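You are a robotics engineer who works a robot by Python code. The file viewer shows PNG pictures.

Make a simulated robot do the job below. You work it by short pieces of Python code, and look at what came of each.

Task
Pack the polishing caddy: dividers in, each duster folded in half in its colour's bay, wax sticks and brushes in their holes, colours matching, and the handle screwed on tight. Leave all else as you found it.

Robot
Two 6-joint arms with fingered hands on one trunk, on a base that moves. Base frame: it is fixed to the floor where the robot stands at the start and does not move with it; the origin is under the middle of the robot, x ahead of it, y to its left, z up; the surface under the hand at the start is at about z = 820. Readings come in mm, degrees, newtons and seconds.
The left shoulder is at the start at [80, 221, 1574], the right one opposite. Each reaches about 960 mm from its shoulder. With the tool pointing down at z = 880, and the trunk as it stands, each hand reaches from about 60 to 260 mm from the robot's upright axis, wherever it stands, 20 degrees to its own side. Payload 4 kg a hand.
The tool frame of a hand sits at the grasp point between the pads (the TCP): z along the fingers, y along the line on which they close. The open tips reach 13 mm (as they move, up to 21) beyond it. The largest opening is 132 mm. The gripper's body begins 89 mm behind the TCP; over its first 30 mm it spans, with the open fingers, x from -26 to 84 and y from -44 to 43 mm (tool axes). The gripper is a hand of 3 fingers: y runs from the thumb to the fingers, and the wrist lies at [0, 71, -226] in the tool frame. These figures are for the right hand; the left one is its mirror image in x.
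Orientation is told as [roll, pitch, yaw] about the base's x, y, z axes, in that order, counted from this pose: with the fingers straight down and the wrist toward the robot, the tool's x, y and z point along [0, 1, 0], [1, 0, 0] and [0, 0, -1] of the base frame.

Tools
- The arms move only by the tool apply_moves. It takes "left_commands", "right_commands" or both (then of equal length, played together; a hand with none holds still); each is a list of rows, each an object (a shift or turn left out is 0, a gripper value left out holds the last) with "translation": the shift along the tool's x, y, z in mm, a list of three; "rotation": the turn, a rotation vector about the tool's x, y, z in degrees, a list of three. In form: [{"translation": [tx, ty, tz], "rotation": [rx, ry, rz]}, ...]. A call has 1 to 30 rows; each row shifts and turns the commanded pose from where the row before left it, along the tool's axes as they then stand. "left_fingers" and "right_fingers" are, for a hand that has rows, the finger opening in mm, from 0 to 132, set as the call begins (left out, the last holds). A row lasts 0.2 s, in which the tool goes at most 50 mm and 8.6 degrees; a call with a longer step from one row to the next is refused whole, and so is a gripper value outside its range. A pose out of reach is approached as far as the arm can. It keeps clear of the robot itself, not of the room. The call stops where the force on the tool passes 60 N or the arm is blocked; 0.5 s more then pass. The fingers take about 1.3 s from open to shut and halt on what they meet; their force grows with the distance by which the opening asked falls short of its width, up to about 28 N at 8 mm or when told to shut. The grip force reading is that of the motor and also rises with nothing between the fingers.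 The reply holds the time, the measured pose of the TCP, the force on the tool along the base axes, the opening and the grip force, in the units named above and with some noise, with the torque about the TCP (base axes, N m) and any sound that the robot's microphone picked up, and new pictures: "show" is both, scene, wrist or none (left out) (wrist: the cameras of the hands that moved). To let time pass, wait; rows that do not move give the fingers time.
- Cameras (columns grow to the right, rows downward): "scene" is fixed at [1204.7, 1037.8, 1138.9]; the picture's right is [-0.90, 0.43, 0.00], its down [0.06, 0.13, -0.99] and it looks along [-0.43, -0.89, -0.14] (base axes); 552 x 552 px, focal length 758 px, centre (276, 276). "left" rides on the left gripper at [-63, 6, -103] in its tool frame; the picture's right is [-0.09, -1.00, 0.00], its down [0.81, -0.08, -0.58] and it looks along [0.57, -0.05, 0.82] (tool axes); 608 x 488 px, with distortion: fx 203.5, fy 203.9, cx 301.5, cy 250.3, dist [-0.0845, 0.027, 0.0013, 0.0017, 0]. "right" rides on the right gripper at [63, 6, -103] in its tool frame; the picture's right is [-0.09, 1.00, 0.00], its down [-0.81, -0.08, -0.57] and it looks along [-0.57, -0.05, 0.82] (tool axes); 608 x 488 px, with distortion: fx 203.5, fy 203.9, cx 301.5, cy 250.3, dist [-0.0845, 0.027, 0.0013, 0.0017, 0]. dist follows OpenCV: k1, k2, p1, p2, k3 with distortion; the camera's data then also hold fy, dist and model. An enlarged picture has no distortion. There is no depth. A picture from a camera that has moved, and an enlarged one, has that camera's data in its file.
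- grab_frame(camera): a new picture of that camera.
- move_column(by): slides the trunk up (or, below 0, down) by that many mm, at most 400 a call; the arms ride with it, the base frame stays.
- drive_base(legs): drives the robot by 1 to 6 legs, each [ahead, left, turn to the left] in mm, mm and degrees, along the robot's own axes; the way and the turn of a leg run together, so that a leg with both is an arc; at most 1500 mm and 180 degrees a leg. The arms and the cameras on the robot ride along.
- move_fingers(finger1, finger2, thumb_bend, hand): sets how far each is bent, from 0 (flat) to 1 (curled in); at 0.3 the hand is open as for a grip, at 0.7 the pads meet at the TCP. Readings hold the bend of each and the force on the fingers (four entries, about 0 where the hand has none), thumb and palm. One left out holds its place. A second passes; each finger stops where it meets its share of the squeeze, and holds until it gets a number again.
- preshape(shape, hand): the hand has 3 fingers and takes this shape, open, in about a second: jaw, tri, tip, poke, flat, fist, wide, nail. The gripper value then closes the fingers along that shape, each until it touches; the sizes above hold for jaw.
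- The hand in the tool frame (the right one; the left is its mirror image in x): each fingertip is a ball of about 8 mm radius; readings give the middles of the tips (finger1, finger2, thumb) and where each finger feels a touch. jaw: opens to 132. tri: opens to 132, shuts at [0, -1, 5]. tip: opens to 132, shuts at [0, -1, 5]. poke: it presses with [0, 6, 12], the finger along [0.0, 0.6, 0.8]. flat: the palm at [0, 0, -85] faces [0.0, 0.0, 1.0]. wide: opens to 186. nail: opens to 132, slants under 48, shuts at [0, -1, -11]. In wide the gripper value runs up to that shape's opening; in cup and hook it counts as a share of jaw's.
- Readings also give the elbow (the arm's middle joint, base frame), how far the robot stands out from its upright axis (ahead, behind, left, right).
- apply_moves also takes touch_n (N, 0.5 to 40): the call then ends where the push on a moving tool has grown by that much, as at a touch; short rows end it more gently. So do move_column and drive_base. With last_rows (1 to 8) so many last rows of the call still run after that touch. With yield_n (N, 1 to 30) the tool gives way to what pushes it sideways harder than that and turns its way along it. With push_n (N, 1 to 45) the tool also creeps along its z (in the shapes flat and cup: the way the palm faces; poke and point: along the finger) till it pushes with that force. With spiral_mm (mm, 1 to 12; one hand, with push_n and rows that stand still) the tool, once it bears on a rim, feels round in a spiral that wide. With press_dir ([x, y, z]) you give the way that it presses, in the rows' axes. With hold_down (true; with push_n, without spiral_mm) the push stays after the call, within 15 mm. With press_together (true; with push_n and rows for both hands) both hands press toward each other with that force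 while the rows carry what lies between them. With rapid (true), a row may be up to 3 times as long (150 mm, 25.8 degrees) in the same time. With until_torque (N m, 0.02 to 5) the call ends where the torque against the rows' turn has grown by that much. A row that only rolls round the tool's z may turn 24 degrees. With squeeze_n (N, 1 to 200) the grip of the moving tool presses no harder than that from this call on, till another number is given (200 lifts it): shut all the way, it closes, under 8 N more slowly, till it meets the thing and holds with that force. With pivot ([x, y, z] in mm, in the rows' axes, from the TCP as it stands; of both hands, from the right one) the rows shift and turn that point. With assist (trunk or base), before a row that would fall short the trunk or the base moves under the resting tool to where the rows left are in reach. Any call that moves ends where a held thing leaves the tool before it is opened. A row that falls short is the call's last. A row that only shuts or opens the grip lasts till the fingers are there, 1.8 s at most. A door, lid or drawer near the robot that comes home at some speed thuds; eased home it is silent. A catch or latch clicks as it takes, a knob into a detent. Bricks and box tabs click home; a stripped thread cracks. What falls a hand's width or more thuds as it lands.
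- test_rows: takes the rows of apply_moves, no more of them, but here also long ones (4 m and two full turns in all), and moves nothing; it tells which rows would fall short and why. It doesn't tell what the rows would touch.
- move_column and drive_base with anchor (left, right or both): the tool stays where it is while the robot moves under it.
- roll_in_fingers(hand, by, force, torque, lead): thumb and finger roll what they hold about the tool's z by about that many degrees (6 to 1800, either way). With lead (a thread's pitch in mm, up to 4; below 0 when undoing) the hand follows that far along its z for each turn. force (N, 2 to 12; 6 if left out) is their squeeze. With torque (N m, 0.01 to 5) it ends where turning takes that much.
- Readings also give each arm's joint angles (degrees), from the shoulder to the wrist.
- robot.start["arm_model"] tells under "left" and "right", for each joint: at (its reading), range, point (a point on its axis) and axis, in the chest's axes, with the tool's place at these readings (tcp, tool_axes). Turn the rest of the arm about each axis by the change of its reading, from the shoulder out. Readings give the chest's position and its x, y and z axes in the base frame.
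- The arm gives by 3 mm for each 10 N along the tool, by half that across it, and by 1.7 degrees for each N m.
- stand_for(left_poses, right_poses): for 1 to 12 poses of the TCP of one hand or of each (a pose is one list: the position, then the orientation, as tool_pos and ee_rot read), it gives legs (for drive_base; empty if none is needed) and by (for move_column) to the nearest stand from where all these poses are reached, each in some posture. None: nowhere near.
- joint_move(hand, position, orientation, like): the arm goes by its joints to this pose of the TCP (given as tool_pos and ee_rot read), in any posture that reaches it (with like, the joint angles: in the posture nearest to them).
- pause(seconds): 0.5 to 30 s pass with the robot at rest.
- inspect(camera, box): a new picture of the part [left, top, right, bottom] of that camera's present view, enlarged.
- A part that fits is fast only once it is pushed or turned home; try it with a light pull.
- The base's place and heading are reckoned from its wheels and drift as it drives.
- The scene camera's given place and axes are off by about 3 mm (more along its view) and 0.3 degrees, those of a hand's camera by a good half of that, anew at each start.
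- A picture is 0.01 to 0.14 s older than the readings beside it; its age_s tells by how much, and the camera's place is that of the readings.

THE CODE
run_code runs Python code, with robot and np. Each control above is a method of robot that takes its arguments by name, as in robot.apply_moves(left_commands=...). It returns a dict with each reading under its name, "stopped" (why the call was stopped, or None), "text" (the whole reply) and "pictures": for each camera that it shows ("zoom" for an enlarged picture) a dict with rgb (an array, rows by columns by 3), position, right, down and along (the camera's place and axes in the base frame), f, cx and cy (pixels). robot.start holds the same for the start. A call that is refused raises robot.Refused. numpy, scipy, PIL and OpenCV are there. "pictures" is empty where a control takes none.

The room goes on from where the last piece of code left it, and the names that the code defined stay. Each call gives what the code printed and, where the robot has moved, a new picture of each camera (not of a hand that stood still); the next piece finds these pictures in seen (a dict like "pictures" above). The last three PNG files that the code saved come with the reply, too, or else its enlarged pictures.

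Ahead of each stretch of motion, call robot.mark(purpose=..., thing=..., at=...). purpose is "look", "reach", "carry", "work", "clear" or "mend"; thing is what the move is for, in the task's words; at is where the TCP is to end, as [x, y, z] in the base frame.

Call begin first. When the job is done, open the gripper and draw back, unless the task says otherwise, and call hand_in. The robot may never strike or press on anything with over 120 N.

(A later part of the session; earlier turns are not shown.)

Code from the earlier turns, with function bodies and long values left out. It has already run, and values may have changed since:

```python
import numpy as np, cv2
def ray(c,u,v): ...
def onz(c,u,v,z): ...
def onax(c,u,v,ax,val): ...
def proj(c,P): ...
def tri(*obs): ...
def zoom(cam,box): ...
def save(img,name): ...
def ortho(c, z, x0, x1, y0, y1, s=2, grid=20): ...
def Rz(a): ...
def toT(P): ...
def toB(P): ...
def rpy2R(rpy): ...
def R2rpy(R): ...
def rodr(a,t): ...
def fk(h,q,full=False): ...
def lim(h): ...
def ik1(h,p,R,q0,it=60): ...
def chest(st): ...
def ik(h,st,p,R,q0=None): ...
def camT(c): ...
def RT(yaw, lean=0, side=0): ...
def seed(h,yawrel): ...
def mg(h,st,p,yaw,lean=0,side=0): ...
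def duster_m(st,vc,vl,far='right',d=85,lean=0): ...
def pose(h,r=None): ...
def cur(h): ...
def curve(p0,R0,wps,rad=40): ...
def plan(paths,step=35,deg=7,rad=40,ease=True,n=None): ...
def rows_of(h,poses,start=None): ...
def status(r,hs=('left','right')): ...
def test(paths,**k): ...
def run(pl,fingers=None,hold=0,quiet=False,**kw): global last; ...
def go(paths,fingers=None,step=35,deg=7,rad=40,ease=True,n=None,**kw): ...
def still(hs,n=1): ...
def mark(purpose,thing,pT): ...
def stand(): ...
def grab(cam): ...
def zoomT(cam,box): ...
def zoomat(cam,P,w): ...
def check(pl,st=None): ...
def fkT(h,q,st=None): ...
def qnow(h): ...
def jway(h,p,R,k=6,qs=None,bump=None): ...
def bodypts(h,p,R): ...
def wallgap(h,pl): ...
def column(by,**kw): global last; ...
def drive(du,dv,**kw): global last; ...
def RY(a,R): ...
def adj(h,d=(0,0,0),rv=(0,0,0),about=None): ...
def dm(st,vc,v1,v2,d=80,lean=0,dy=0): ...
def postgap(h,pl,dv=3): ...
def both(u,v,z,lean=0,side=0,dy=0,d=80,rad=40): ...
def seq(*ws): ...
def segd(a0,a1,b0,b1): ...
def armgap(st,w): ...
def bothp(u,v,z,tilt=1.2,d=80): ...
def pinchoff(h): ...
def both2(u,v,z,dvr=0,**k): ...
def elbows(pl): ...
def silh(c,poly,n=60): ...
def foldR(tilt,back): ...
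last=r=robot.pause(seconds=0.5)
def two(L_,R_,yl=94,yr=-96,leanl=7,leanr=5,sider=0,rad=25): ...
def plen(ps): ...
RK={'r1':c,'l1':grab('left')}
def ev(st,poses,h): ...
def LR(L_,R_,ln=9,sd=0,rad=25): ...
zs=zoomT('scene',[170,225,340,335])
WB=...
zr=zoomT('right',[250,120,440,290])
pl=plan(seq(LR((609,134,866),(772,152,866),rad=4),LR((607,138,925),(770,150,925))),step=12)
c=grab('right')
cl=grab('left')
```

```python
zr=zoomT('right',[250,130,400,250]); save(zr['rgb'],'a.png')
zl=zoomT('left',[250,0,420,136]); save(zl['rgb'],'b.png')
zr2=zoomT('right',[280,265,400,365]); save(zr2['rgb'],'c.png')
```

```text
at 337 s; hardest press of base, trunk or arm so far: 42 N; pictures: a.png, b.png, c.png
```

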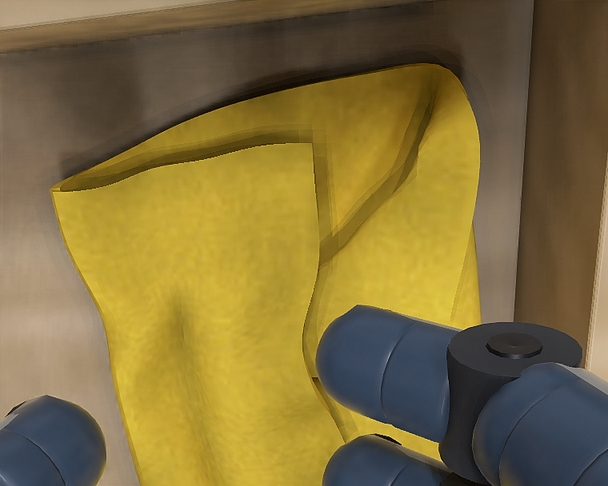

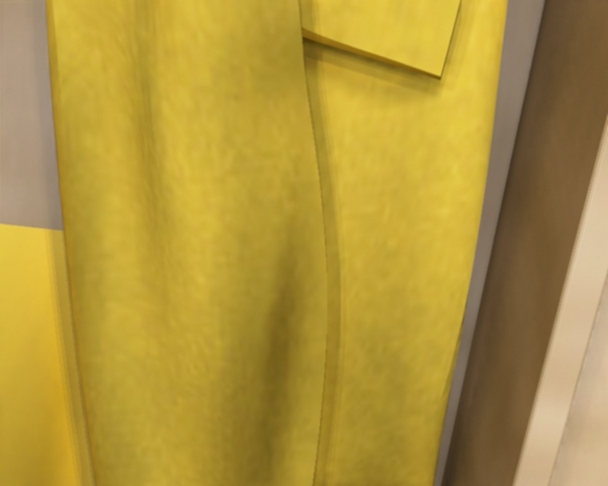

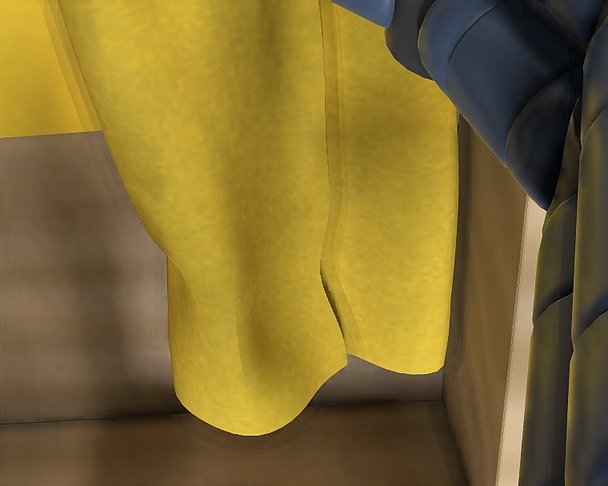

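```python
mark('mend','yellow duster',(786,141,850))
r=go(seq(LR((622,121,885),(786,141,885),rad=15),LR((622,121,862),(786,141,860))),fingers={'left':2,'right':2},step=10)
zs_=np.arange(858,843,-2.)
r=run({'right':[(np.array([786,141,z]),RT(-90,9)) for z in zs_],'left':[(np.array([622,121,z+1]),RT(90,9)) for z in zs_]},touch_n=1.5)
r=run(still(['left','right'],3),push_n=1.5)
c=grab('right'); save(ortho(c,836,520,860,40,260,2.6,20),'b.png')
```

```text
right T [784.2 138.7 858.3] rpy [  9.    0.1 -89.9] F [ 0.2 -0.1  0. ] M [-0.  1.  1.] w 0.0 gf 28.1 q [ -4.  53.  28.  37. -60. 100.]  err [-1.8 -2.3 -1.7] [0.1 0.  0.1]
left T [623.5 119.1 862.5] rpy [-9.3  0.  90.1] F [-0.5 -0.9 -0.3] M [-0. -2.  2.] w 0.0 gf 28.2 q [-22.  35.  62.  40. -88.  88.]  err [ 1.5 -1.9  0.5] [ 0.  -0.3  0.1]
t 340.1 stopped None chest z 1368.3 ["left joints allow a turn about the tool's z of: [90.0, -70.0]", "right joints allow a turn about the tool's z of: [50.0, 0.0]", 'hardest press of base, trunk or arm so far: 42 N']
right T [785.  139.6 846.9] rpy [  9.    0.1 -89.9] F [ 0.3 -0.5  1.6] M [-1.  3.  2.] w 0.0 gf 28.6 q [ -4.  59.  13.  41. -53.  93.] 
left T [625.2 120.5 849.2] rpy [-9.2 -0.1 90. ] F [-0.3  0.3  0.9] M [-3.  1. -2.] w 0.0 gf 28.4 q [-22.  35.  59.  40. -86.  87.] 
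t 342.4 stopped stopped in row 8 (right hand): the force on the tool changed by as much as was asked; the commanded pose now lies on the row's line, as far along as the tool got chest z 1370.3 ["left joints allow a turn about the tool's z of: [70.0, -70.0]", "right joints allow a turn about the tool's z of: [50.0, 0.0]", 'hardest press of base, trunk or arm so far: 42 N', "stopped in row 8 (right hand): the force on the tool changed by as much as was asked; the commanded pose now lies on the row's line, as far along as the tool got"]
left T [624.7 120.6 849. ] rpy [-9.3  0.  90.2] F [-0.3 -0.4  1.5] M [-1. -2.  4.] w 0.0 gf 27.4 q [-22.  35.  59.  40. -86.  86.] 
right T [785.  139.6 846.9] rpy [  9.    0.1 -89.9] F [ 0.4 -0.8  0.6] M [-5.  4.  1.] w 0.0 gf 28.0 q [ -4.  59.  13.  41. -53.  93.] 
t 343.3 stopped None chest z 1370.4 ["left joints allow a turn about the tool's z of: [70.0, -70.0]", "right joints allow a turn about the tool's z of: [0.0, 0.0]", 'hardest press of base, trunk or arm so far: 42 N']
at 344 s; hardest press of base, trunk or arm so far: 42 N; pictures: scene, right, left, b.png
```

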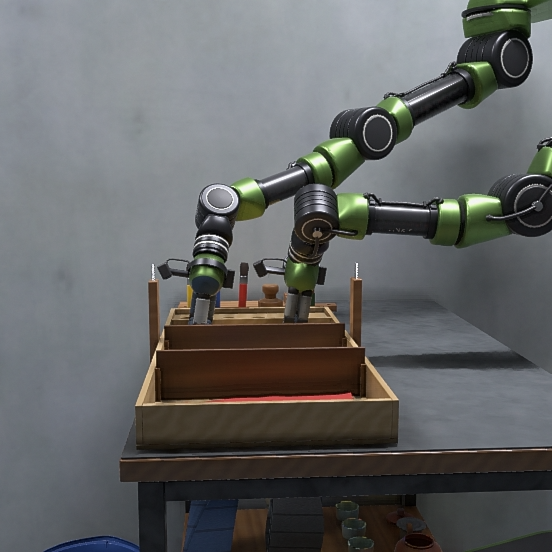

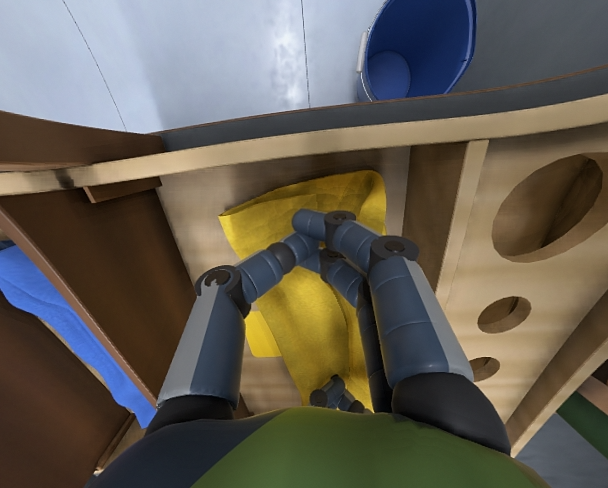

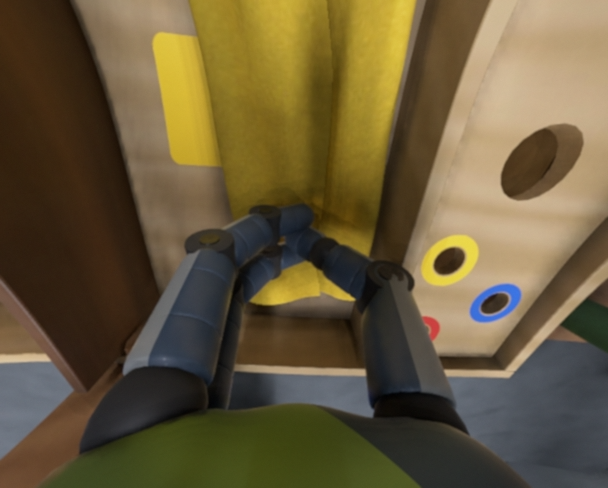

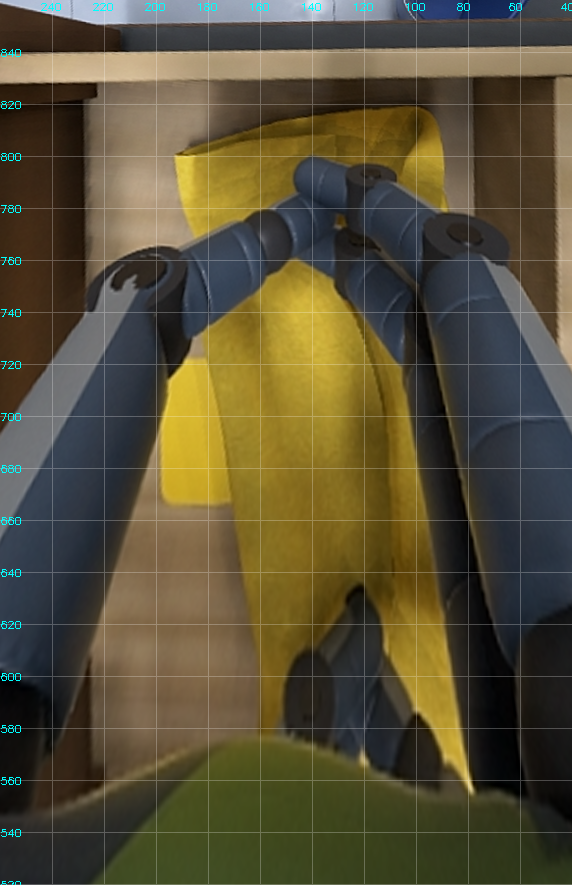

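```python
def WP(h,p,ln,sd,rad=10): return (np.array(p,float),RT(-90 if h=='right' else 90,ln,sd),rad)
W={'right':[WP('right',(784,175,846.6),14,9)],'left':[WP('left',(624,157,848.6),10,8)]}
pl=plan(W,step=5,deg=2);check(pl)
W2={'right':[WP('right',(784,175,846.6),14,9),WP('right',(784,208,846),17,20)],'left':[WP('left',(624,157,848.6),10,8),WP('left',(624,200,846),12,18)]}
pl2=plan(W2,step=10);check(pl2);print(postgap('left',pl2),postgap('right',pl2))
```

```text
right [13, 17, 20, 21, 23, 24, 25, 26, 27, 27] q end [ -5.  49.  29.  48. -51.  91.]
left [29, 29, 29, 29, 28, 28, 28, 28, 28, 28] q end [-21.  34.  61.  32. -87.  86.]
right [16, 20, 24, 26, 27, 27, 26, 26, 25, 24] q end [ -5.  48.  26.  66. -46.  77.]
left [29, 29, 28, 28, 28, 28, 28, 28, 28, 28] q end [-21.  33.  63.  23. -87.  84.]
[37, 37, 38, 38, 38, 37, 36, 33, 31, 29] [56, 52, 47, 43, 40, 35, 31, 28, 26, 25]
at 344 s; hardest press of base, trunk or arm so far: 42 N; pictures: none, as the robot has not moved
```

```python
mark('mend','yellow duster',(784,175,847))
r=run(pl,push_n=2)
c=grab('right'); save(ortho(c,836,520,860,40,260,2.6,20),'b.png')
cl=grab('left');save(ortho(cl,836,520,760,40,260,2.6,20),'c.png')
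```

```text
right T [782.3 175.5 847.8] rpy [ 13.7   8.9 -90.1] F [ 0.4 -0.5  0.8] M [-1. -0.  0.] w 0.0 gf 28.7 q [ -5.  49.  30.  48. -52.  92.] 
left T [623.4 155.8 847.7] rpy [-9.7 -8.  89.7] F [-0.1  0.6  0.7] M [ 0.  2. -1.] w 0.0 gf 27.8 q [-21.  35.  61.  32. -88.  86.] 
t 346.1 stopped None chest z 1370.3 ["left joints allow a turn about the tool's z of: [80.0, -80.0]", "right joints allow a turn about the tool's z of: [50.0, -10.0]", 'hardest press of base, trunk or arm so far: 42 N']
at 346 s; hardest press of base, trunk or arm so far: 42 N; pictures: scene, right, left, b.png, c.png
```

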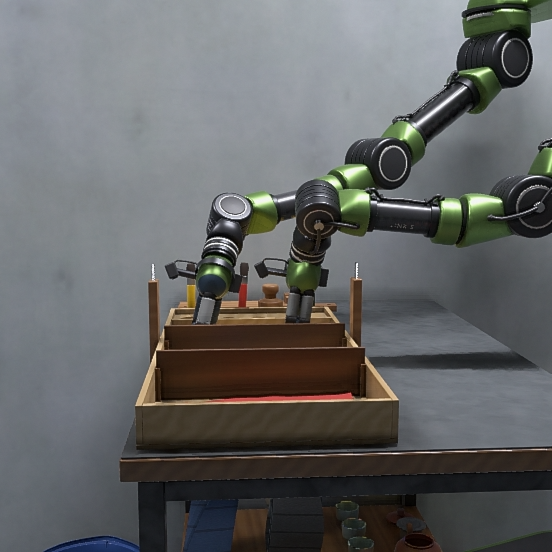

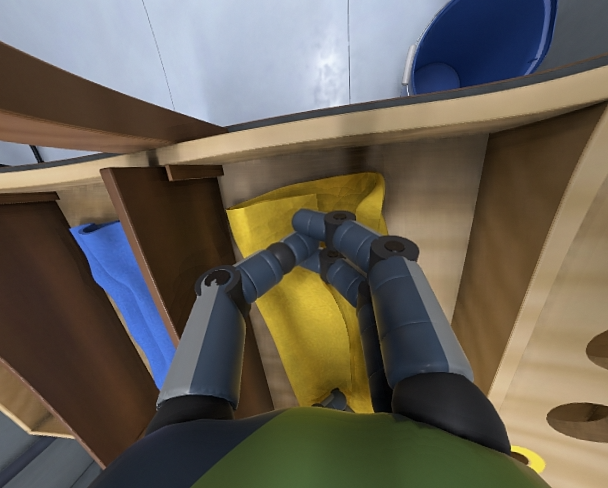

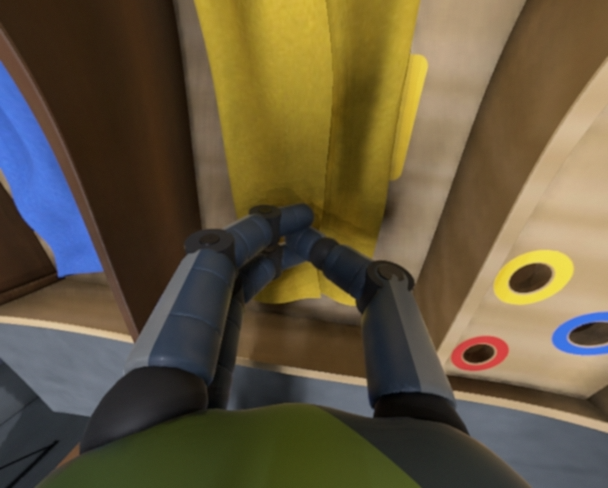

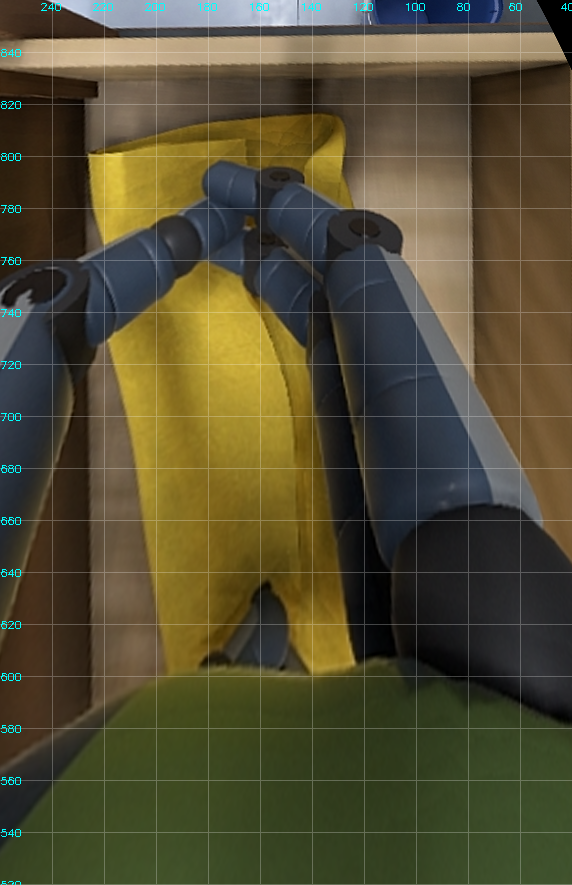

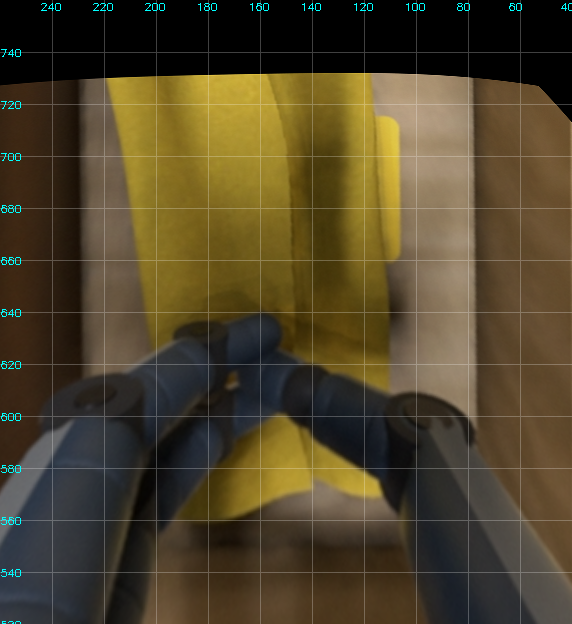

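```python
mark('mend','yellow duster',(735,154,850))
W={'right':[WP('right',(780,172,872),11,7),WP('right',(735,154,868),2,1.5)],'left':[WP('left',(620,155,872),8,7),WP('left',(586,146,868),3,3.8)]}
pl=plan(W,step=12,deg=3);check(pl);print(postgap('left',pl))
r=run(pl,fingers={'left':12,'right':12})
c=grab('right'); save(ortho(c,835,620,860,60,260,3,20),'b.png')
cl=grab('left');save(ortho(cl,835,520,700,60,260,3,20),'c.png')
print(r['left_fingertips'],r['right_fingertips'])
```

```text
right [29, 30, 33, 35, 37, 38, 39, 40] q end [ -6.  46.  42.  38. -69. 109.]
left [27, 25, 23, 22, 21, 20, 19, 19] q end [-21.  32.  67.  37. -96.  93.]
[42, 48, 51, 50, 47, 44, 42, 41]
right T [737.  151.9 868.1] rpy [  2.3   1.4 -90. ] F [ 0.2 -0.2 -1.1] M [1. 0. 1.] w 11.8 gf 0.1 q [ -6.  46.  42.  38. -69. 109.]  err [ 2.  -2.1  0.1] [-0.1 -0.3 -0. ]
left T [585.8 147.1 869.2] rpy [-3.1 -4.  90. ] F [1.4 0.3 0.2] M [ 4.  1. -4.] w 11.3 gf 0.1 q [-21.  32.  68.  36. -97.  93.]  err [-0.2  1.1  1.2] [ 0.2 -0.1 -0. ]
t 349.0 stopped None chest z 1370.3 ["left joints allow a turn about the tool's z of: [40.0, -80.0]", "right joints allow a turn about the tool's z of: [50.0, -20.0]", 'hardest press of base, trunk or arm so far: 42 N']
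[[-12.2, 12.7, 4.0], [12.5, 13.9, 5.5], [0.3, -15.3, 4.3]] [[12.4, 14.2, 4.5], [-12.6, 13.7, 5.8], [0.1, -15.2, 4.1]]
at 349 s; hardest press of base, trunk or arm so far: 42 N; pictures: scene, right, left, b.png, c.png
```

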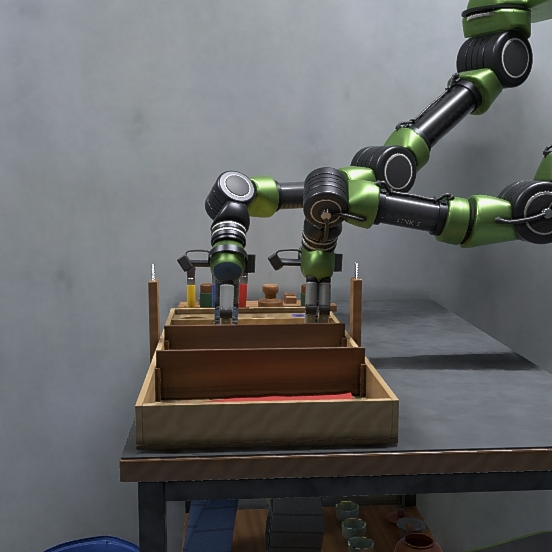

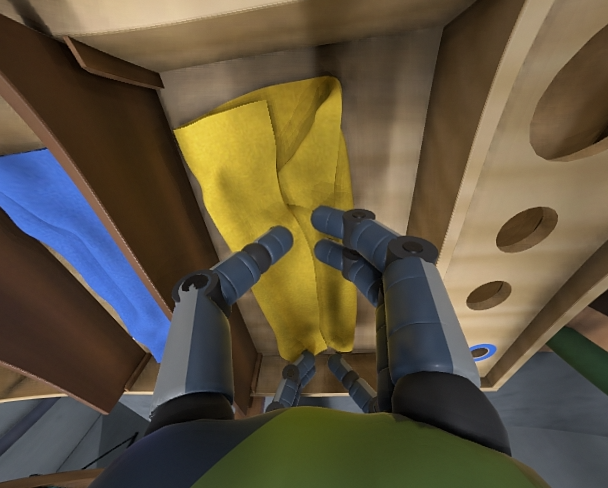

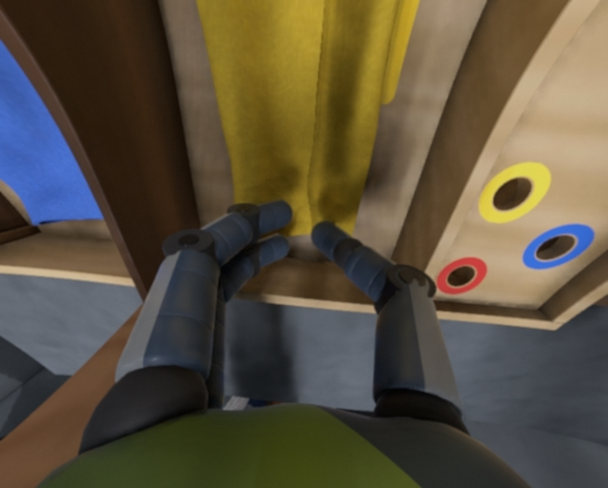

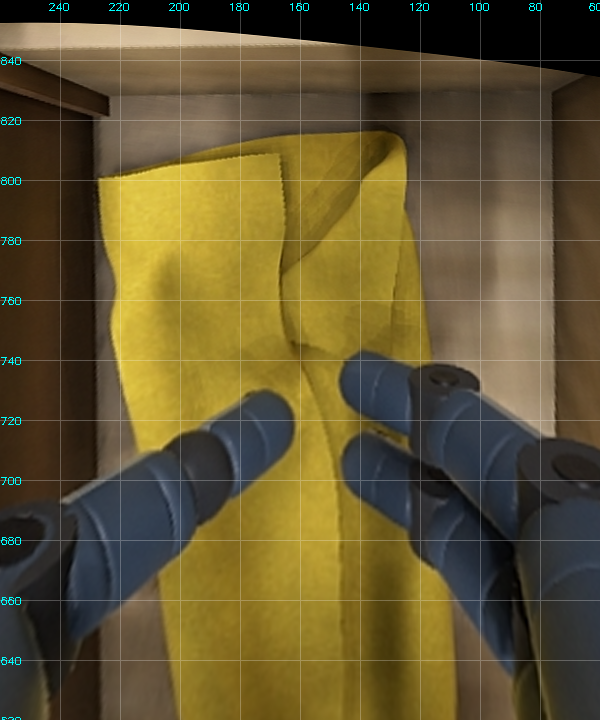

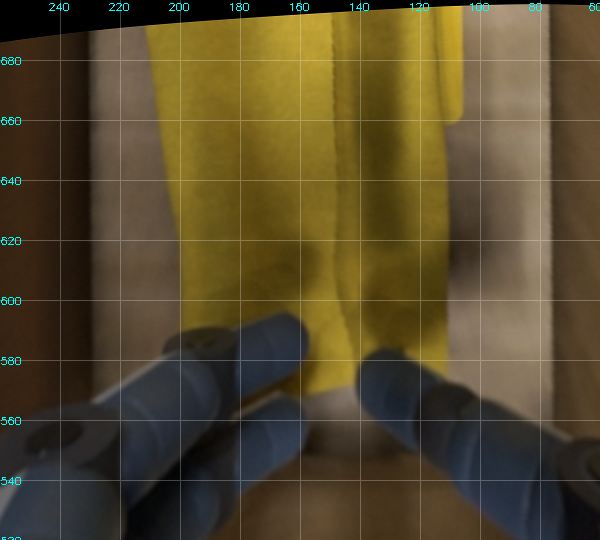

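```python
RR,RL=RT(-90,2,1.5),RT(90,4,4.3)
r=go({'right':[(np.array([724,155,856.]),RR)],'left':[(np.array([586,144,856.]),RL)]},step=8,quiet=True)
zs_=np.arange(854,843,-2.)
r=run({'right':[(np.array([724,155,z]),RR) for z in zs_],'left':[(np.array([586,144,z]),RL) for z in zs_]},touch_n=2,quiet=True)
r=run(still(['left','right'],3),push_n=3.5)
r=run(still(['left','right'],5),fingers={'left':64,'right':64},push_n=3)
c=grab('right'); save(ortho(c,835,620,860,60,260,3,20),'b.png')
cl=grab('left');save(ortho(cl,835,520,700,60,260,3,20),'c.png')
print(r['left_fingertips'],r['right_fingertips'])
```

```text
left T [585.1 144.8 847.5] rpy [-4.2 -4.3 90.1] F [0.7 0.9 2.8] M [ 0. -1.  5.] w 12.4 gf 0.1 q [-21.  32.  66.  36. -93.  91.] 
right T [724.6 153.6 848.8] rpy [  2.2   1.5 -90. ] F [0.9 1.5 2.9] M [ 0.  2. -4.] w 11.8 gf 0.1 q [ -6.  45.  42.  38. -67. 108.] 
t 353.1 stopped None chest z 1371.0 ["left joints allow a turn about the tool's z of: [60.0, -70.0]", "right joints allow a turn about the tool's z of: [50.0, -20.0]", 'hardest press of base, trunk or arm so far: 42 N']
left T [586.2 144.8 846.5] rpy [-4.2 -4.3 90.1] F [0.9 0.6 2.5] M [-4.  1.  3.] w 30.7 gf 1.1 q [-21.  32.  66.  36. -93.  91.] 
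right T [724.8 154.  845.7] rpy [  2.3   1.4 -89.9] F [-0.2 -0.2  2.4] M [-4.  0. -5.] w 23.2 gf 2.0 q [ -6.  45.  41.  38. -67. 108.] 
t 355.1 stopped None chest z 1371.1 ["left joints allow a turn about the tool's z of: [60.0, -70.0]", "right joints allow a turn about the tool's z of: [50.0, -20.0]", 'hardest press of base, trunk or arm so far: 42 N']
[[-12.6, 20.6, 3.1], [12.5, 21.0, 3.9], [-0.6, -22.0, 2.8]] [[12.3, 15.3, 3.5], [-12.1, 18.7, 4.4], [-0.8, -18.7, 2.6]]
at 355 s; hardest press of base, trunk or arm so far: 42 N; pictures: scene, right, left, b.png, c.png
```

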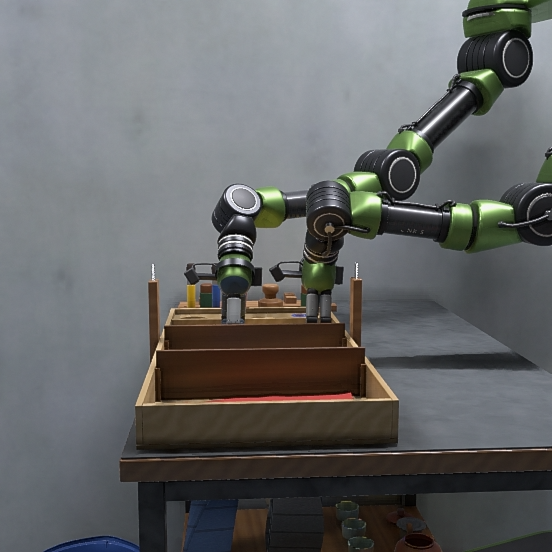

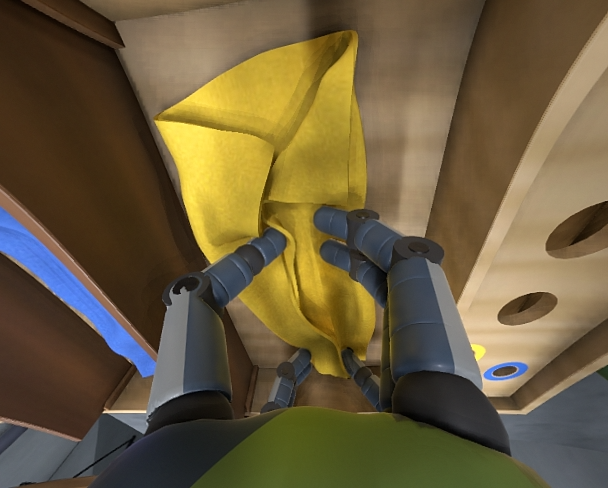

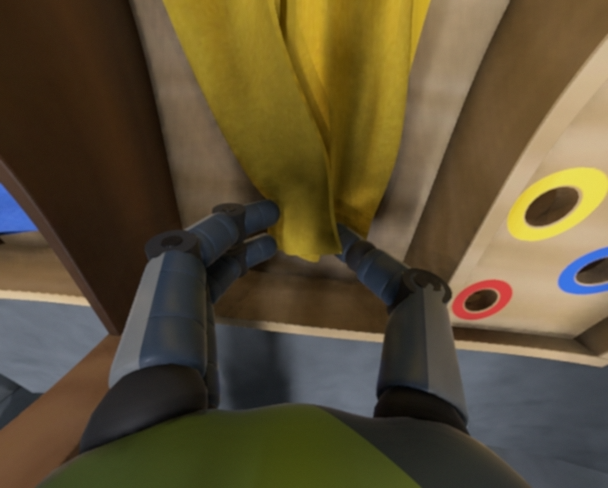

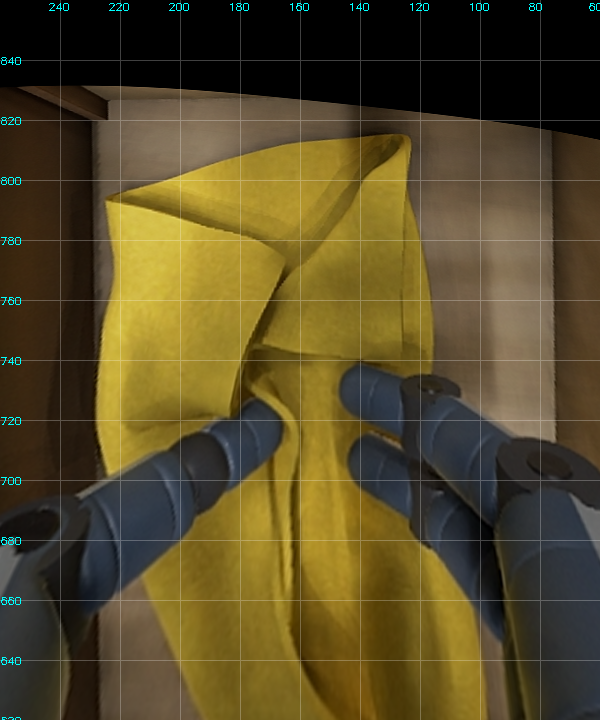

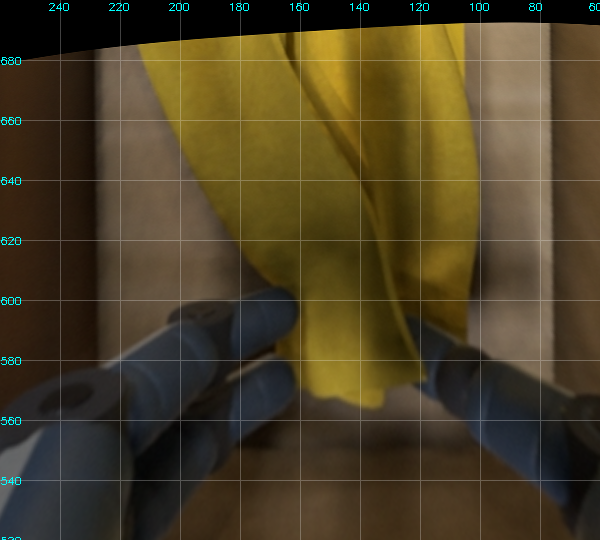

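```python
zr=zoomT('right',[220,160,400,310]); save(zr['rgb'],'a.png')
zr2=zoomT('right',[260,290,390,395]); save(zr2['rgb'],'b.png')
zl=zoomT('left',[220,130,400,290]); save(zl['rgb'],'c.png')
print(last['text'][-900:])
```

```text
.9, 845.7]
right_ee_rot: [2.3, 1.4, -111.6]
right_ft_force: [-0.3, -0.1, 2.4]
right_mean force: [-0.16, 0.13, 1.35]
right_moment: [-0.04, 0.02, -0.05]
right_grip_width: 23.2
right_grip_force: 2.0
right_shape: jaw
right_bend: [0.66, 0.65, 0.63]
right_finger forces: [0.1, 0.0, 0.0, 0.0, 0.1, 0.1]
right_fingertips: [[12.3, 15.3, 3.5], [-12.1, 18.7, 4.4], [-0.8, -18.7, 2.6]]
right_joint angles: [-6.4, 45.0, 0.0, 41.1, 38.1, -66.9, 108.1]
right_elbow: [353.6, -230.4, 1130.5]
left joints allow a turn about the tool's z of: [60.0, -70.0]
right joints allow a turn about the tool's z of: [50.0, -20.0]
trunk travel left (down, up): [-623.0, 217.0]
robot x, y, heading: [-12.2, -43.7, 0.2]
stands out: [825.0, 290.0, 313.0, 300.0]
chest position: [-11.8, -44.1, 1371.1]
chest axes: [[1.0, 0.0041, -0.0028], [-0.0041, 1.0, 0.0001], [0.0028, -0.0001, 1.0]]
hardest press of base, trunk or arm so far: 42 N
at 355 s; hardest press of base, trunk or arm so far: 42 N; pictures: a.png, b.png, c.png
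```

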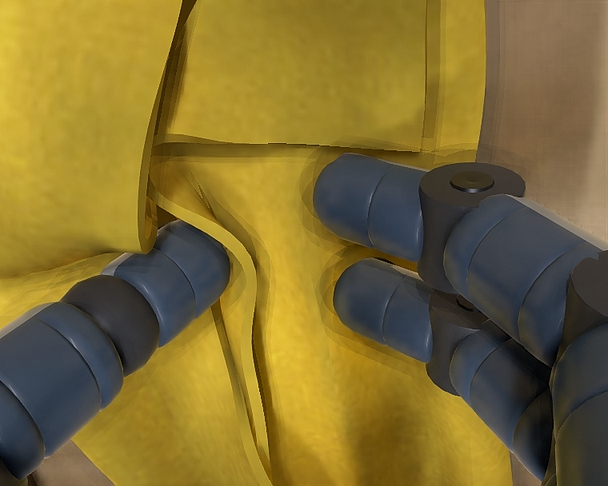

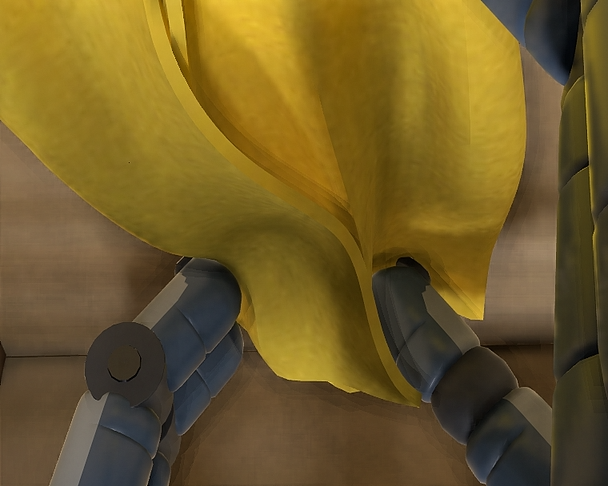

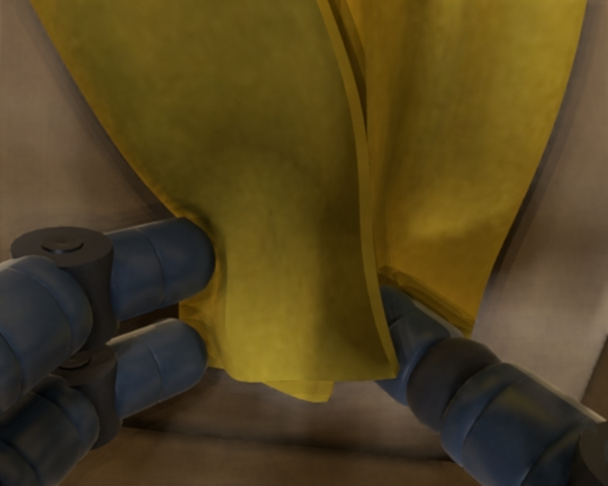

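```python
print('hem near corner',tri((zl,397,378),(zr2,420,406)))
print('short near corner',tri((zl,330,401),(zr2,358,392)))
print('hem near edge low',tri((zl,230,372),(zr2,280,378)))
print('fold near',tri((zl,472,335),(zr2,484,320)))
print(pose('left')[0],pose('right')[0])
# hem free edge by epipolar matching of traced curves
A=[(397,378),(383,320),(372,240),(364,150),(348,70),(322,0)]
B=np.array([(420,406),(385,360),(370,300),(352,245),(310,205),(240,160),(190,100),(160,50),(148,0)],float)
t=np.linspace(0,len(B)-1,400);Bi=np.c_[np.interp(t,range(len(B)),B[:,0]),np.interp(t,range(len(B)),B[:,1])]
for a_ in A:
    rs=[tri((zl,*a_),(zr2,*b_)) for b_ in Bi];k=int(np.argmin([x[1][0] for x in rs]));print(a_,rs[k],Bi[k].round())
zl2=zoomT('left',[230,0,430,160]); save(zl2['rgb'],'a.png')
zr3=zoomT('right',[140,20,400,230]); save(zr3['rgb'],'b.png')
```

```text
hem near corner (array([591.3, 123.4, 866.2]), array([0.9, 0.9]))
short near corner (array([580.3, 133.7, 858.6]), array([0.3, 0.3]))
hem near edge low (array([583.7, 151.4, 857.5]), array([1.9, 1.9]))
fold near (array([593.5, 107.9, 851. ]), array([1.1, 1.1]))
[586.2 144.8 846.5] [724.8 154.  845.7]
(397, 378) (array([589.8, 123.7, 863.5]), array([0., 0.])) [411. 394.]
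(383, 320) (array([600.4, 128. , 863.3]), array([0., 0.])) [390. 366.]
(372, 240) (array([611. , 131.2, 855.3]), array([0., 0.])) [368. 295.]
(364, 150) (array([624.5, 134.6, 852.7]), array([0., 0.])) [349. 242.]
(348, 70) (array([635.7, 139. , 855.5]), array([0., 0.])) [326. 221.]
(322, 0) (array([644. , 143.9, 856.3]), array([0., 0.])) [298. 197.]
at 355 s; hardest press of base, trunk or arm so far: 42 N; pictures: a.png, b.png
```

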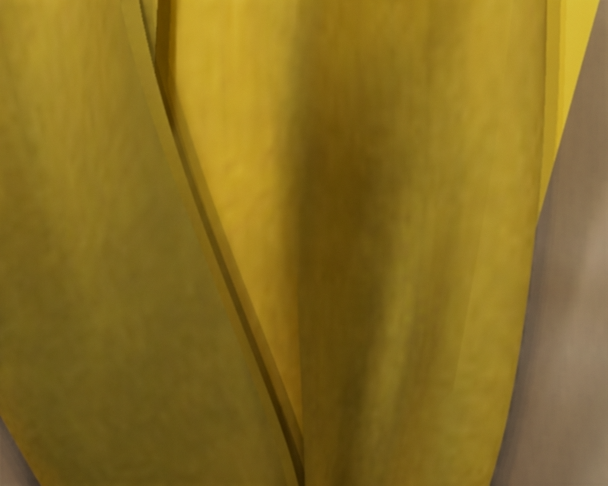

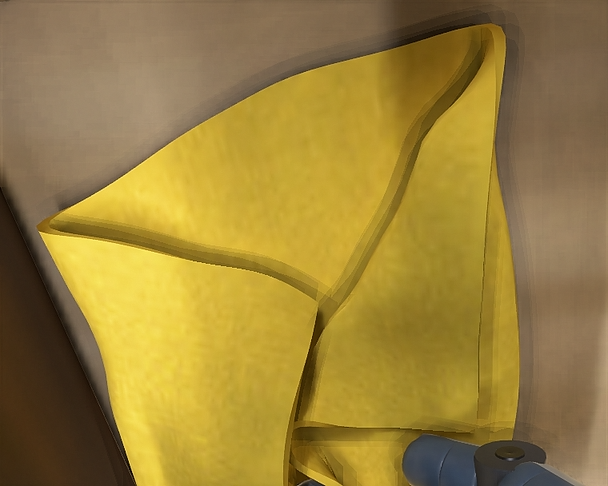

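```python
c0=grab('right')
mark('mend','yellow duster',(768,160,895))
W={'right':[WP('right',(728,154,875),3,1),WP('right',(768,160,895),6,0)]}
r=go(W,fingers={'right':26},step=10)
c=grab('right'); 
zr=zoomT('right',[200,120,420,300]); save(zr['rgb'],'a.png')
zr2=zoomT('right',[260,270,390,375]); save(zr2['rgb'],'b.png')
zl=zoomT('left',[220,130,400,290]); save(zl['rgb'],'c.png')
```

```text
right T [768.2 161.  894.1] rpy [  5.7  -0.2 -90.3] F [-0.2  0.7  0.4] M [ 0.  2. -1.] w 26.0 gf 0.0 q [ -6.  53.  35.  35. -66. 108.]  err [ 0.2  1.  -0.9] [-0.2  0.3 -0.3]
t 357.5 stopped None chest z 1370.1 ["right joints allow a turn about the tool's z of: [50.0, -10.0]", 'hardest press of base, trunk or arm so far: 42 N']
at 357 s; hardest press of base, trunk or arm so far: 42 N; pictures: scene, right, a.png, b.png, c.png
```

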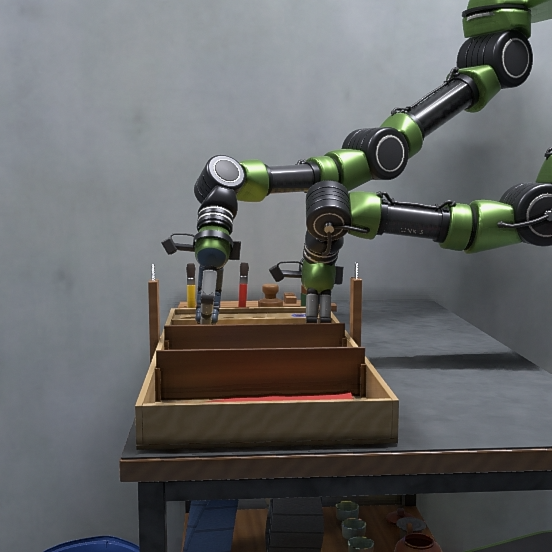

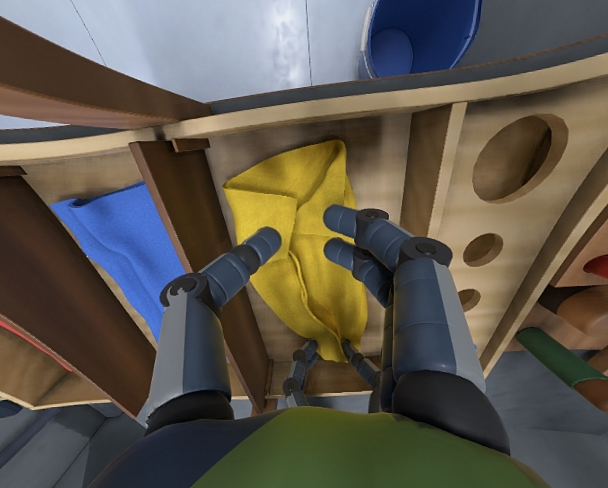

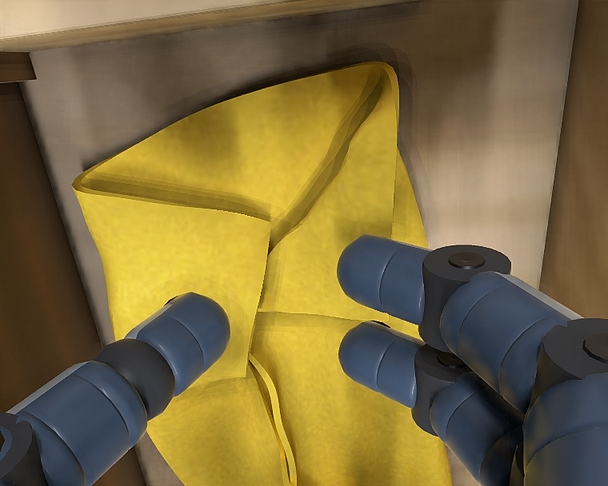

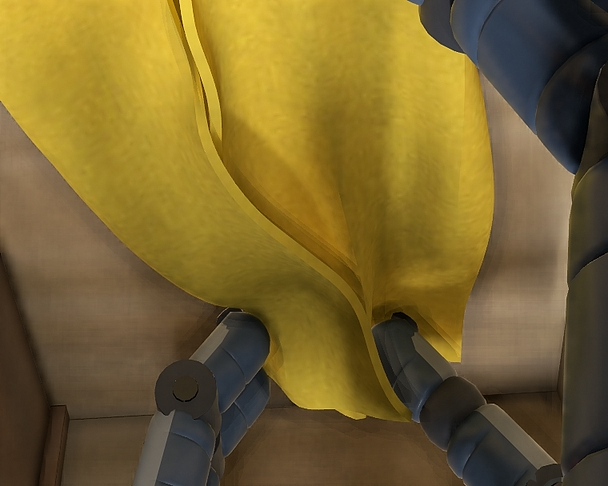

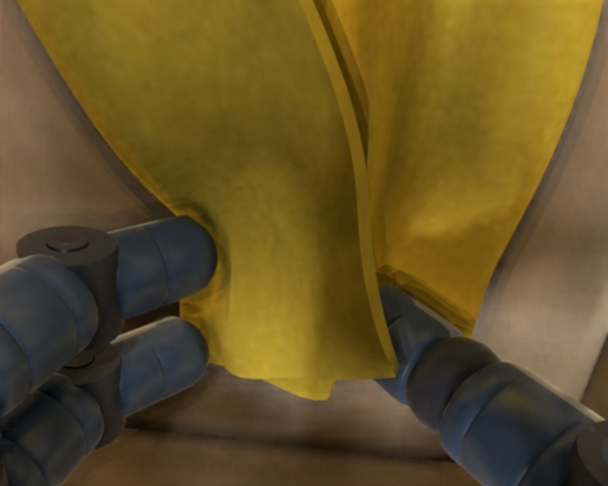

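```python
RL=RT(90,4,2)
mark('mend','yellow duster',(595,143,868))
r=run({'left':[cur('left')]*2+[(np.array([586.5,145,851.]),RT(90,4,4)),(np.array([588,145,855.]),RT(90,4,3.5)),(np.array([590,145,859.]),RT(90,4,3))]},fingers={'left':22})
zr2=zoomT('right',[260,270,390,375]); save(zr2['rgb'],'b.png')
zl=zoomT('left',[220,130,400,290]); save(zl['rgb'],'c.png')
print(r['left_fingertips'])
```

```text
left T [589.4 145.1 857.5] rpy [-4.1 -3.4 90.1] F [ 0.1 -0.4 -0.8] M [2. 3. 2.] w 14.2 gf 1.0 q [-21.  32.  66.  37. -94.  91.]  err [-0.6  0.1 -1.5] [ 0.4 -0.1  0.1]
t 359.2 stopped None chest z 1370.0 ["left joints allow a turn about the tool's z of: [50.0, -80.0]", 'hardest press of base, trunk or arm so far: 42 N']
[[-12.0, 11.9, 5.4], [11.6, 13.3, 4.5], [0.0, -16.4, 3.9]]
at 359 s; hardest press of base, trunk or arm so far: 42 N; pictures: scene, left, b.png, c.png
```

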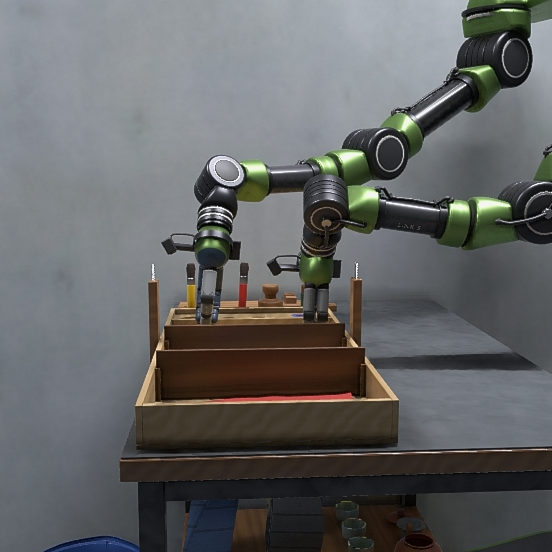

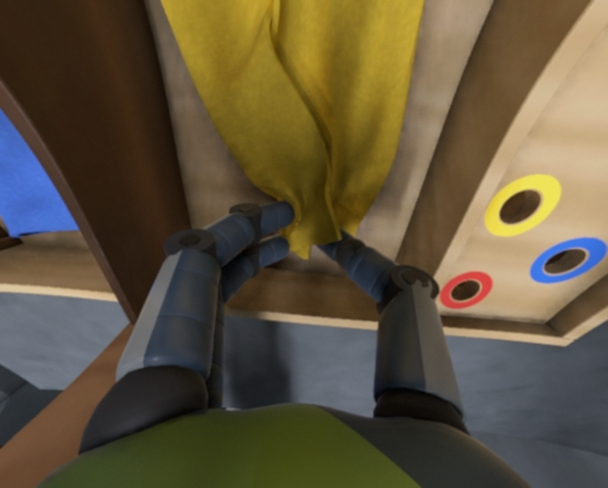

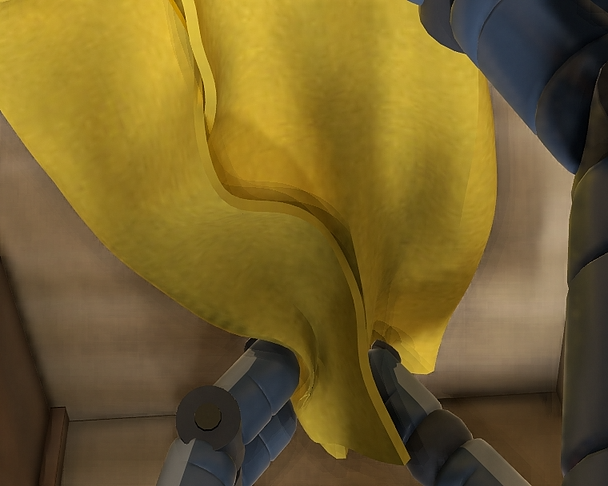

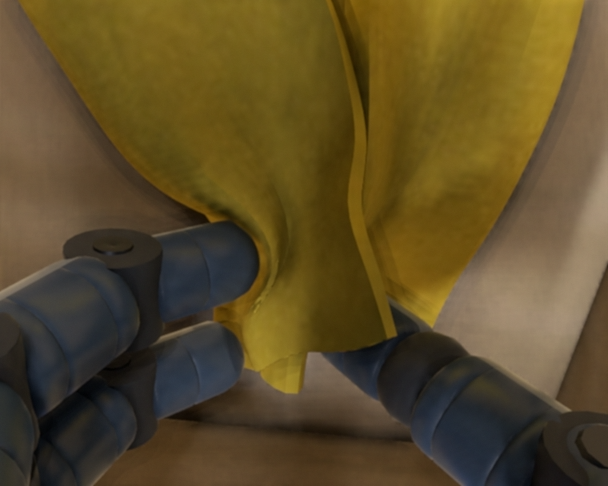

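```python
r=run({'left':[cur('left')]*3+[(np.array([591,146,862.]),RT(90,4,3)),(np.array([592,147,865.]),RT(90,4,2.5))]},fingers={'left':24})
zr2=zoomT('right',[260,270,390,385]); save(zr2['rgb'],'b.png')
zl=zoomT('left',[220,130,400,290]); save(zl['rgb'],'c.png')
print(r['left_fingertips'])
```

```text
left T [592.1 147.8 863.3] rpy [-4.  -2.8 90. ] F [ 0.3 -0.1 -0.4] M [ 1.  0. -2.] w 25.2 gf 0.0 q [-20.  33.  66.  37. -95.  92.]  err [ 0.1  0.8 -1.7] [ 0.3 -0.  -0. ]
t 361.2 stopped None chest z 1370.0 ["left joints allow a turn about the tool's z of: [50.0, -80.0]", 'hardest press of base, trunk or arm so far: 42 N']
[[-11.9, 20.9, 4.5], [11.9, 19.3, 4.9], [-0.3, -21.5, 4.1]]
at 361 s; hardest press of base, trunk or arm so far: 42 N; pictures: scene, left, b.png, c.png
```

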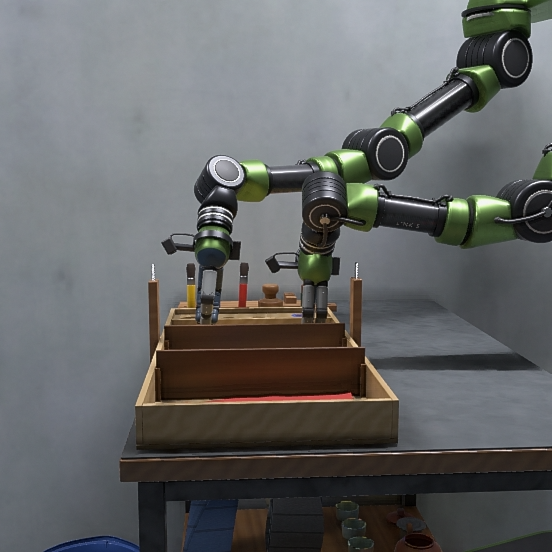

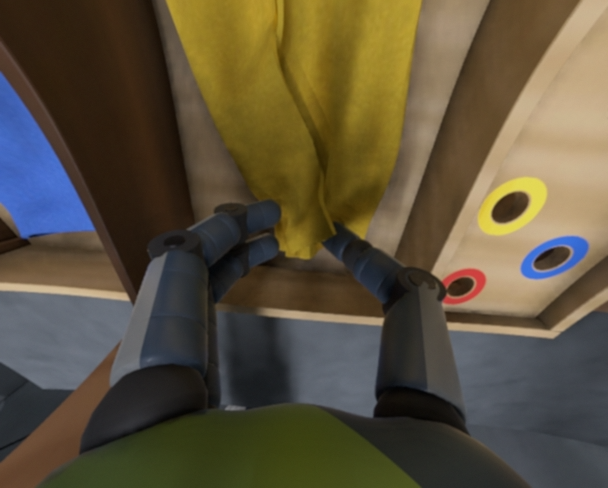

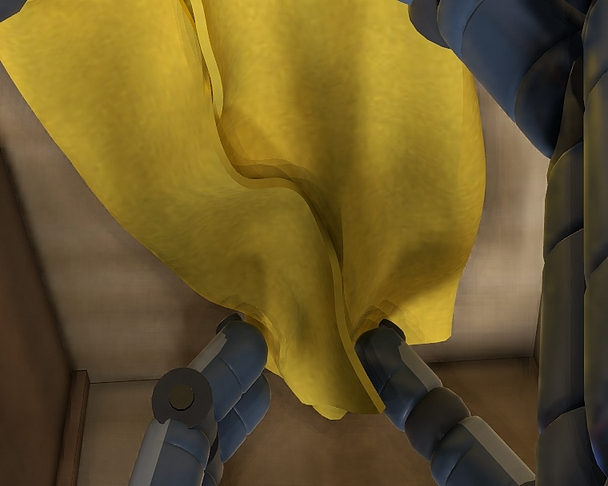

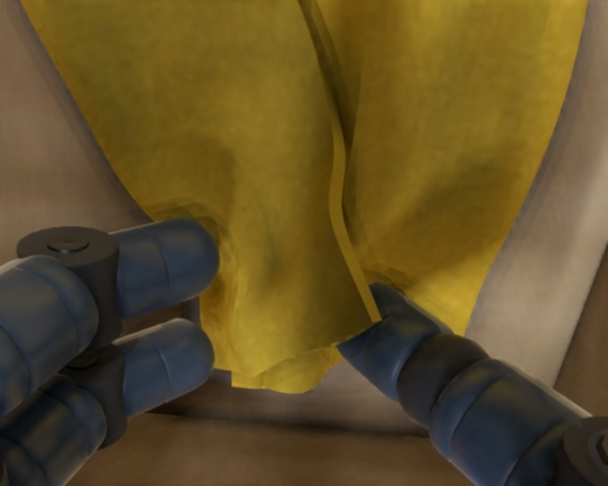

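```python
print('hem near corner',tri((zl,378,321),(zr2,382,413)))
print('short near',tri((zl,305,393),(zr2,335,420)))
print('hem near edge low',tri((zl,262,378),(zr2,303,404)))
A=[(360,280),(340,220),(340,150),(325,80),(303,0)]
B=np.array([(382,413),(355,370),(340,320),(335,255),(315,210),(295,185),(245,182),(222,150)],float)
t=np.linspace(0,len(B)-1,400);Bi=np.c_[np.interp(t,range(len(B)),B[:,0]),np.interp(t,range(len(B)),B[:,1])]
for a_ in A:
    rs=[tri((zl,*a_),(zr2,*b_)) for b_ in Bi];k=int(np.argmin([x[1][0] for x in rs]));print(a_,rs[k],Bi[k].round())
p,R=pose('left');print([np.round(p+R@np.array(t_),1) for t_ in last['left_fingertips']])
zz=zoomT('right',[295,325,365,382]); save(zz['rgb'],'a.png')
```

```text
hem near corner (array([604.1, 131.5, 879.6]), array([1.6, 1.6]))
short near (array([581. , 141.8, 868.2]), array([1., 1.]))
hem near edge low (array([580.4, 150.7, 863. ]), array([1.2, 1.2]))
(360, 280) (array([606.2, 135.6, 867.3]), array([0., 0.])) [353. 362.]
(340, 220) (array([604.6, 137.1, 825.8]), array([0., 0.])) [328. 239.]
(340, 150) (array([622.2, 140. , 833.5]), array([0., 0.])) [320. 221.]
(325, 80) (array([635.6, 145.1, 834.6]), array([0., 0.])) [301. 193.]
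(303, 0) (array([648.9, 151.1, 843.1]), array([0., 0.])) [280. 184.]
[array([604.3, 168.9, 860.7]), array([580.6, 167.4, 858.5]), array([592.7, 126.5, 858.2])]
at 361 s; hardest press of base, trunk or arm so far: 42 N; pictures: a.png
```

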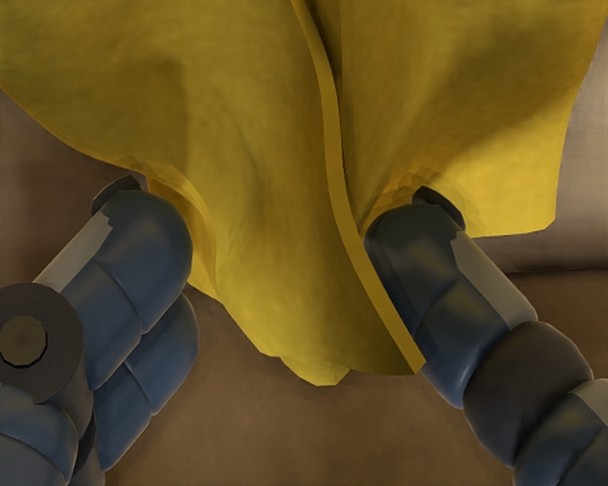

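```python
RL=RT(90,3,1.5)
r=run({'left':[(np.array([594,148,867.]),RL),(np.array([597,148,871.]),RL),(np.array([599,147,873.5]),RL)]},quiet=True)
zl=zoomT('left',[220,130,400,290]); save(zl['rgb'],'a.png')
zr2=zoomT('right',[275,290,385,385]); save(zr2['rgb'],'b.png')
p,R=pose('left');print(p,[np.round(p+R@np.array(t_),1) for t_ in last['left_fingertips']])
```

```text
[599.8 148.5 871.8] [array([611.9, 169.5, 868.6]), array([588.2, 168. , 866.8]), array([600.3, 127.1, 867.1])]
at 362 s; hardest press of base, trunk or arm so far: 42 N; pictures: scene, left, a.png, b.png
```

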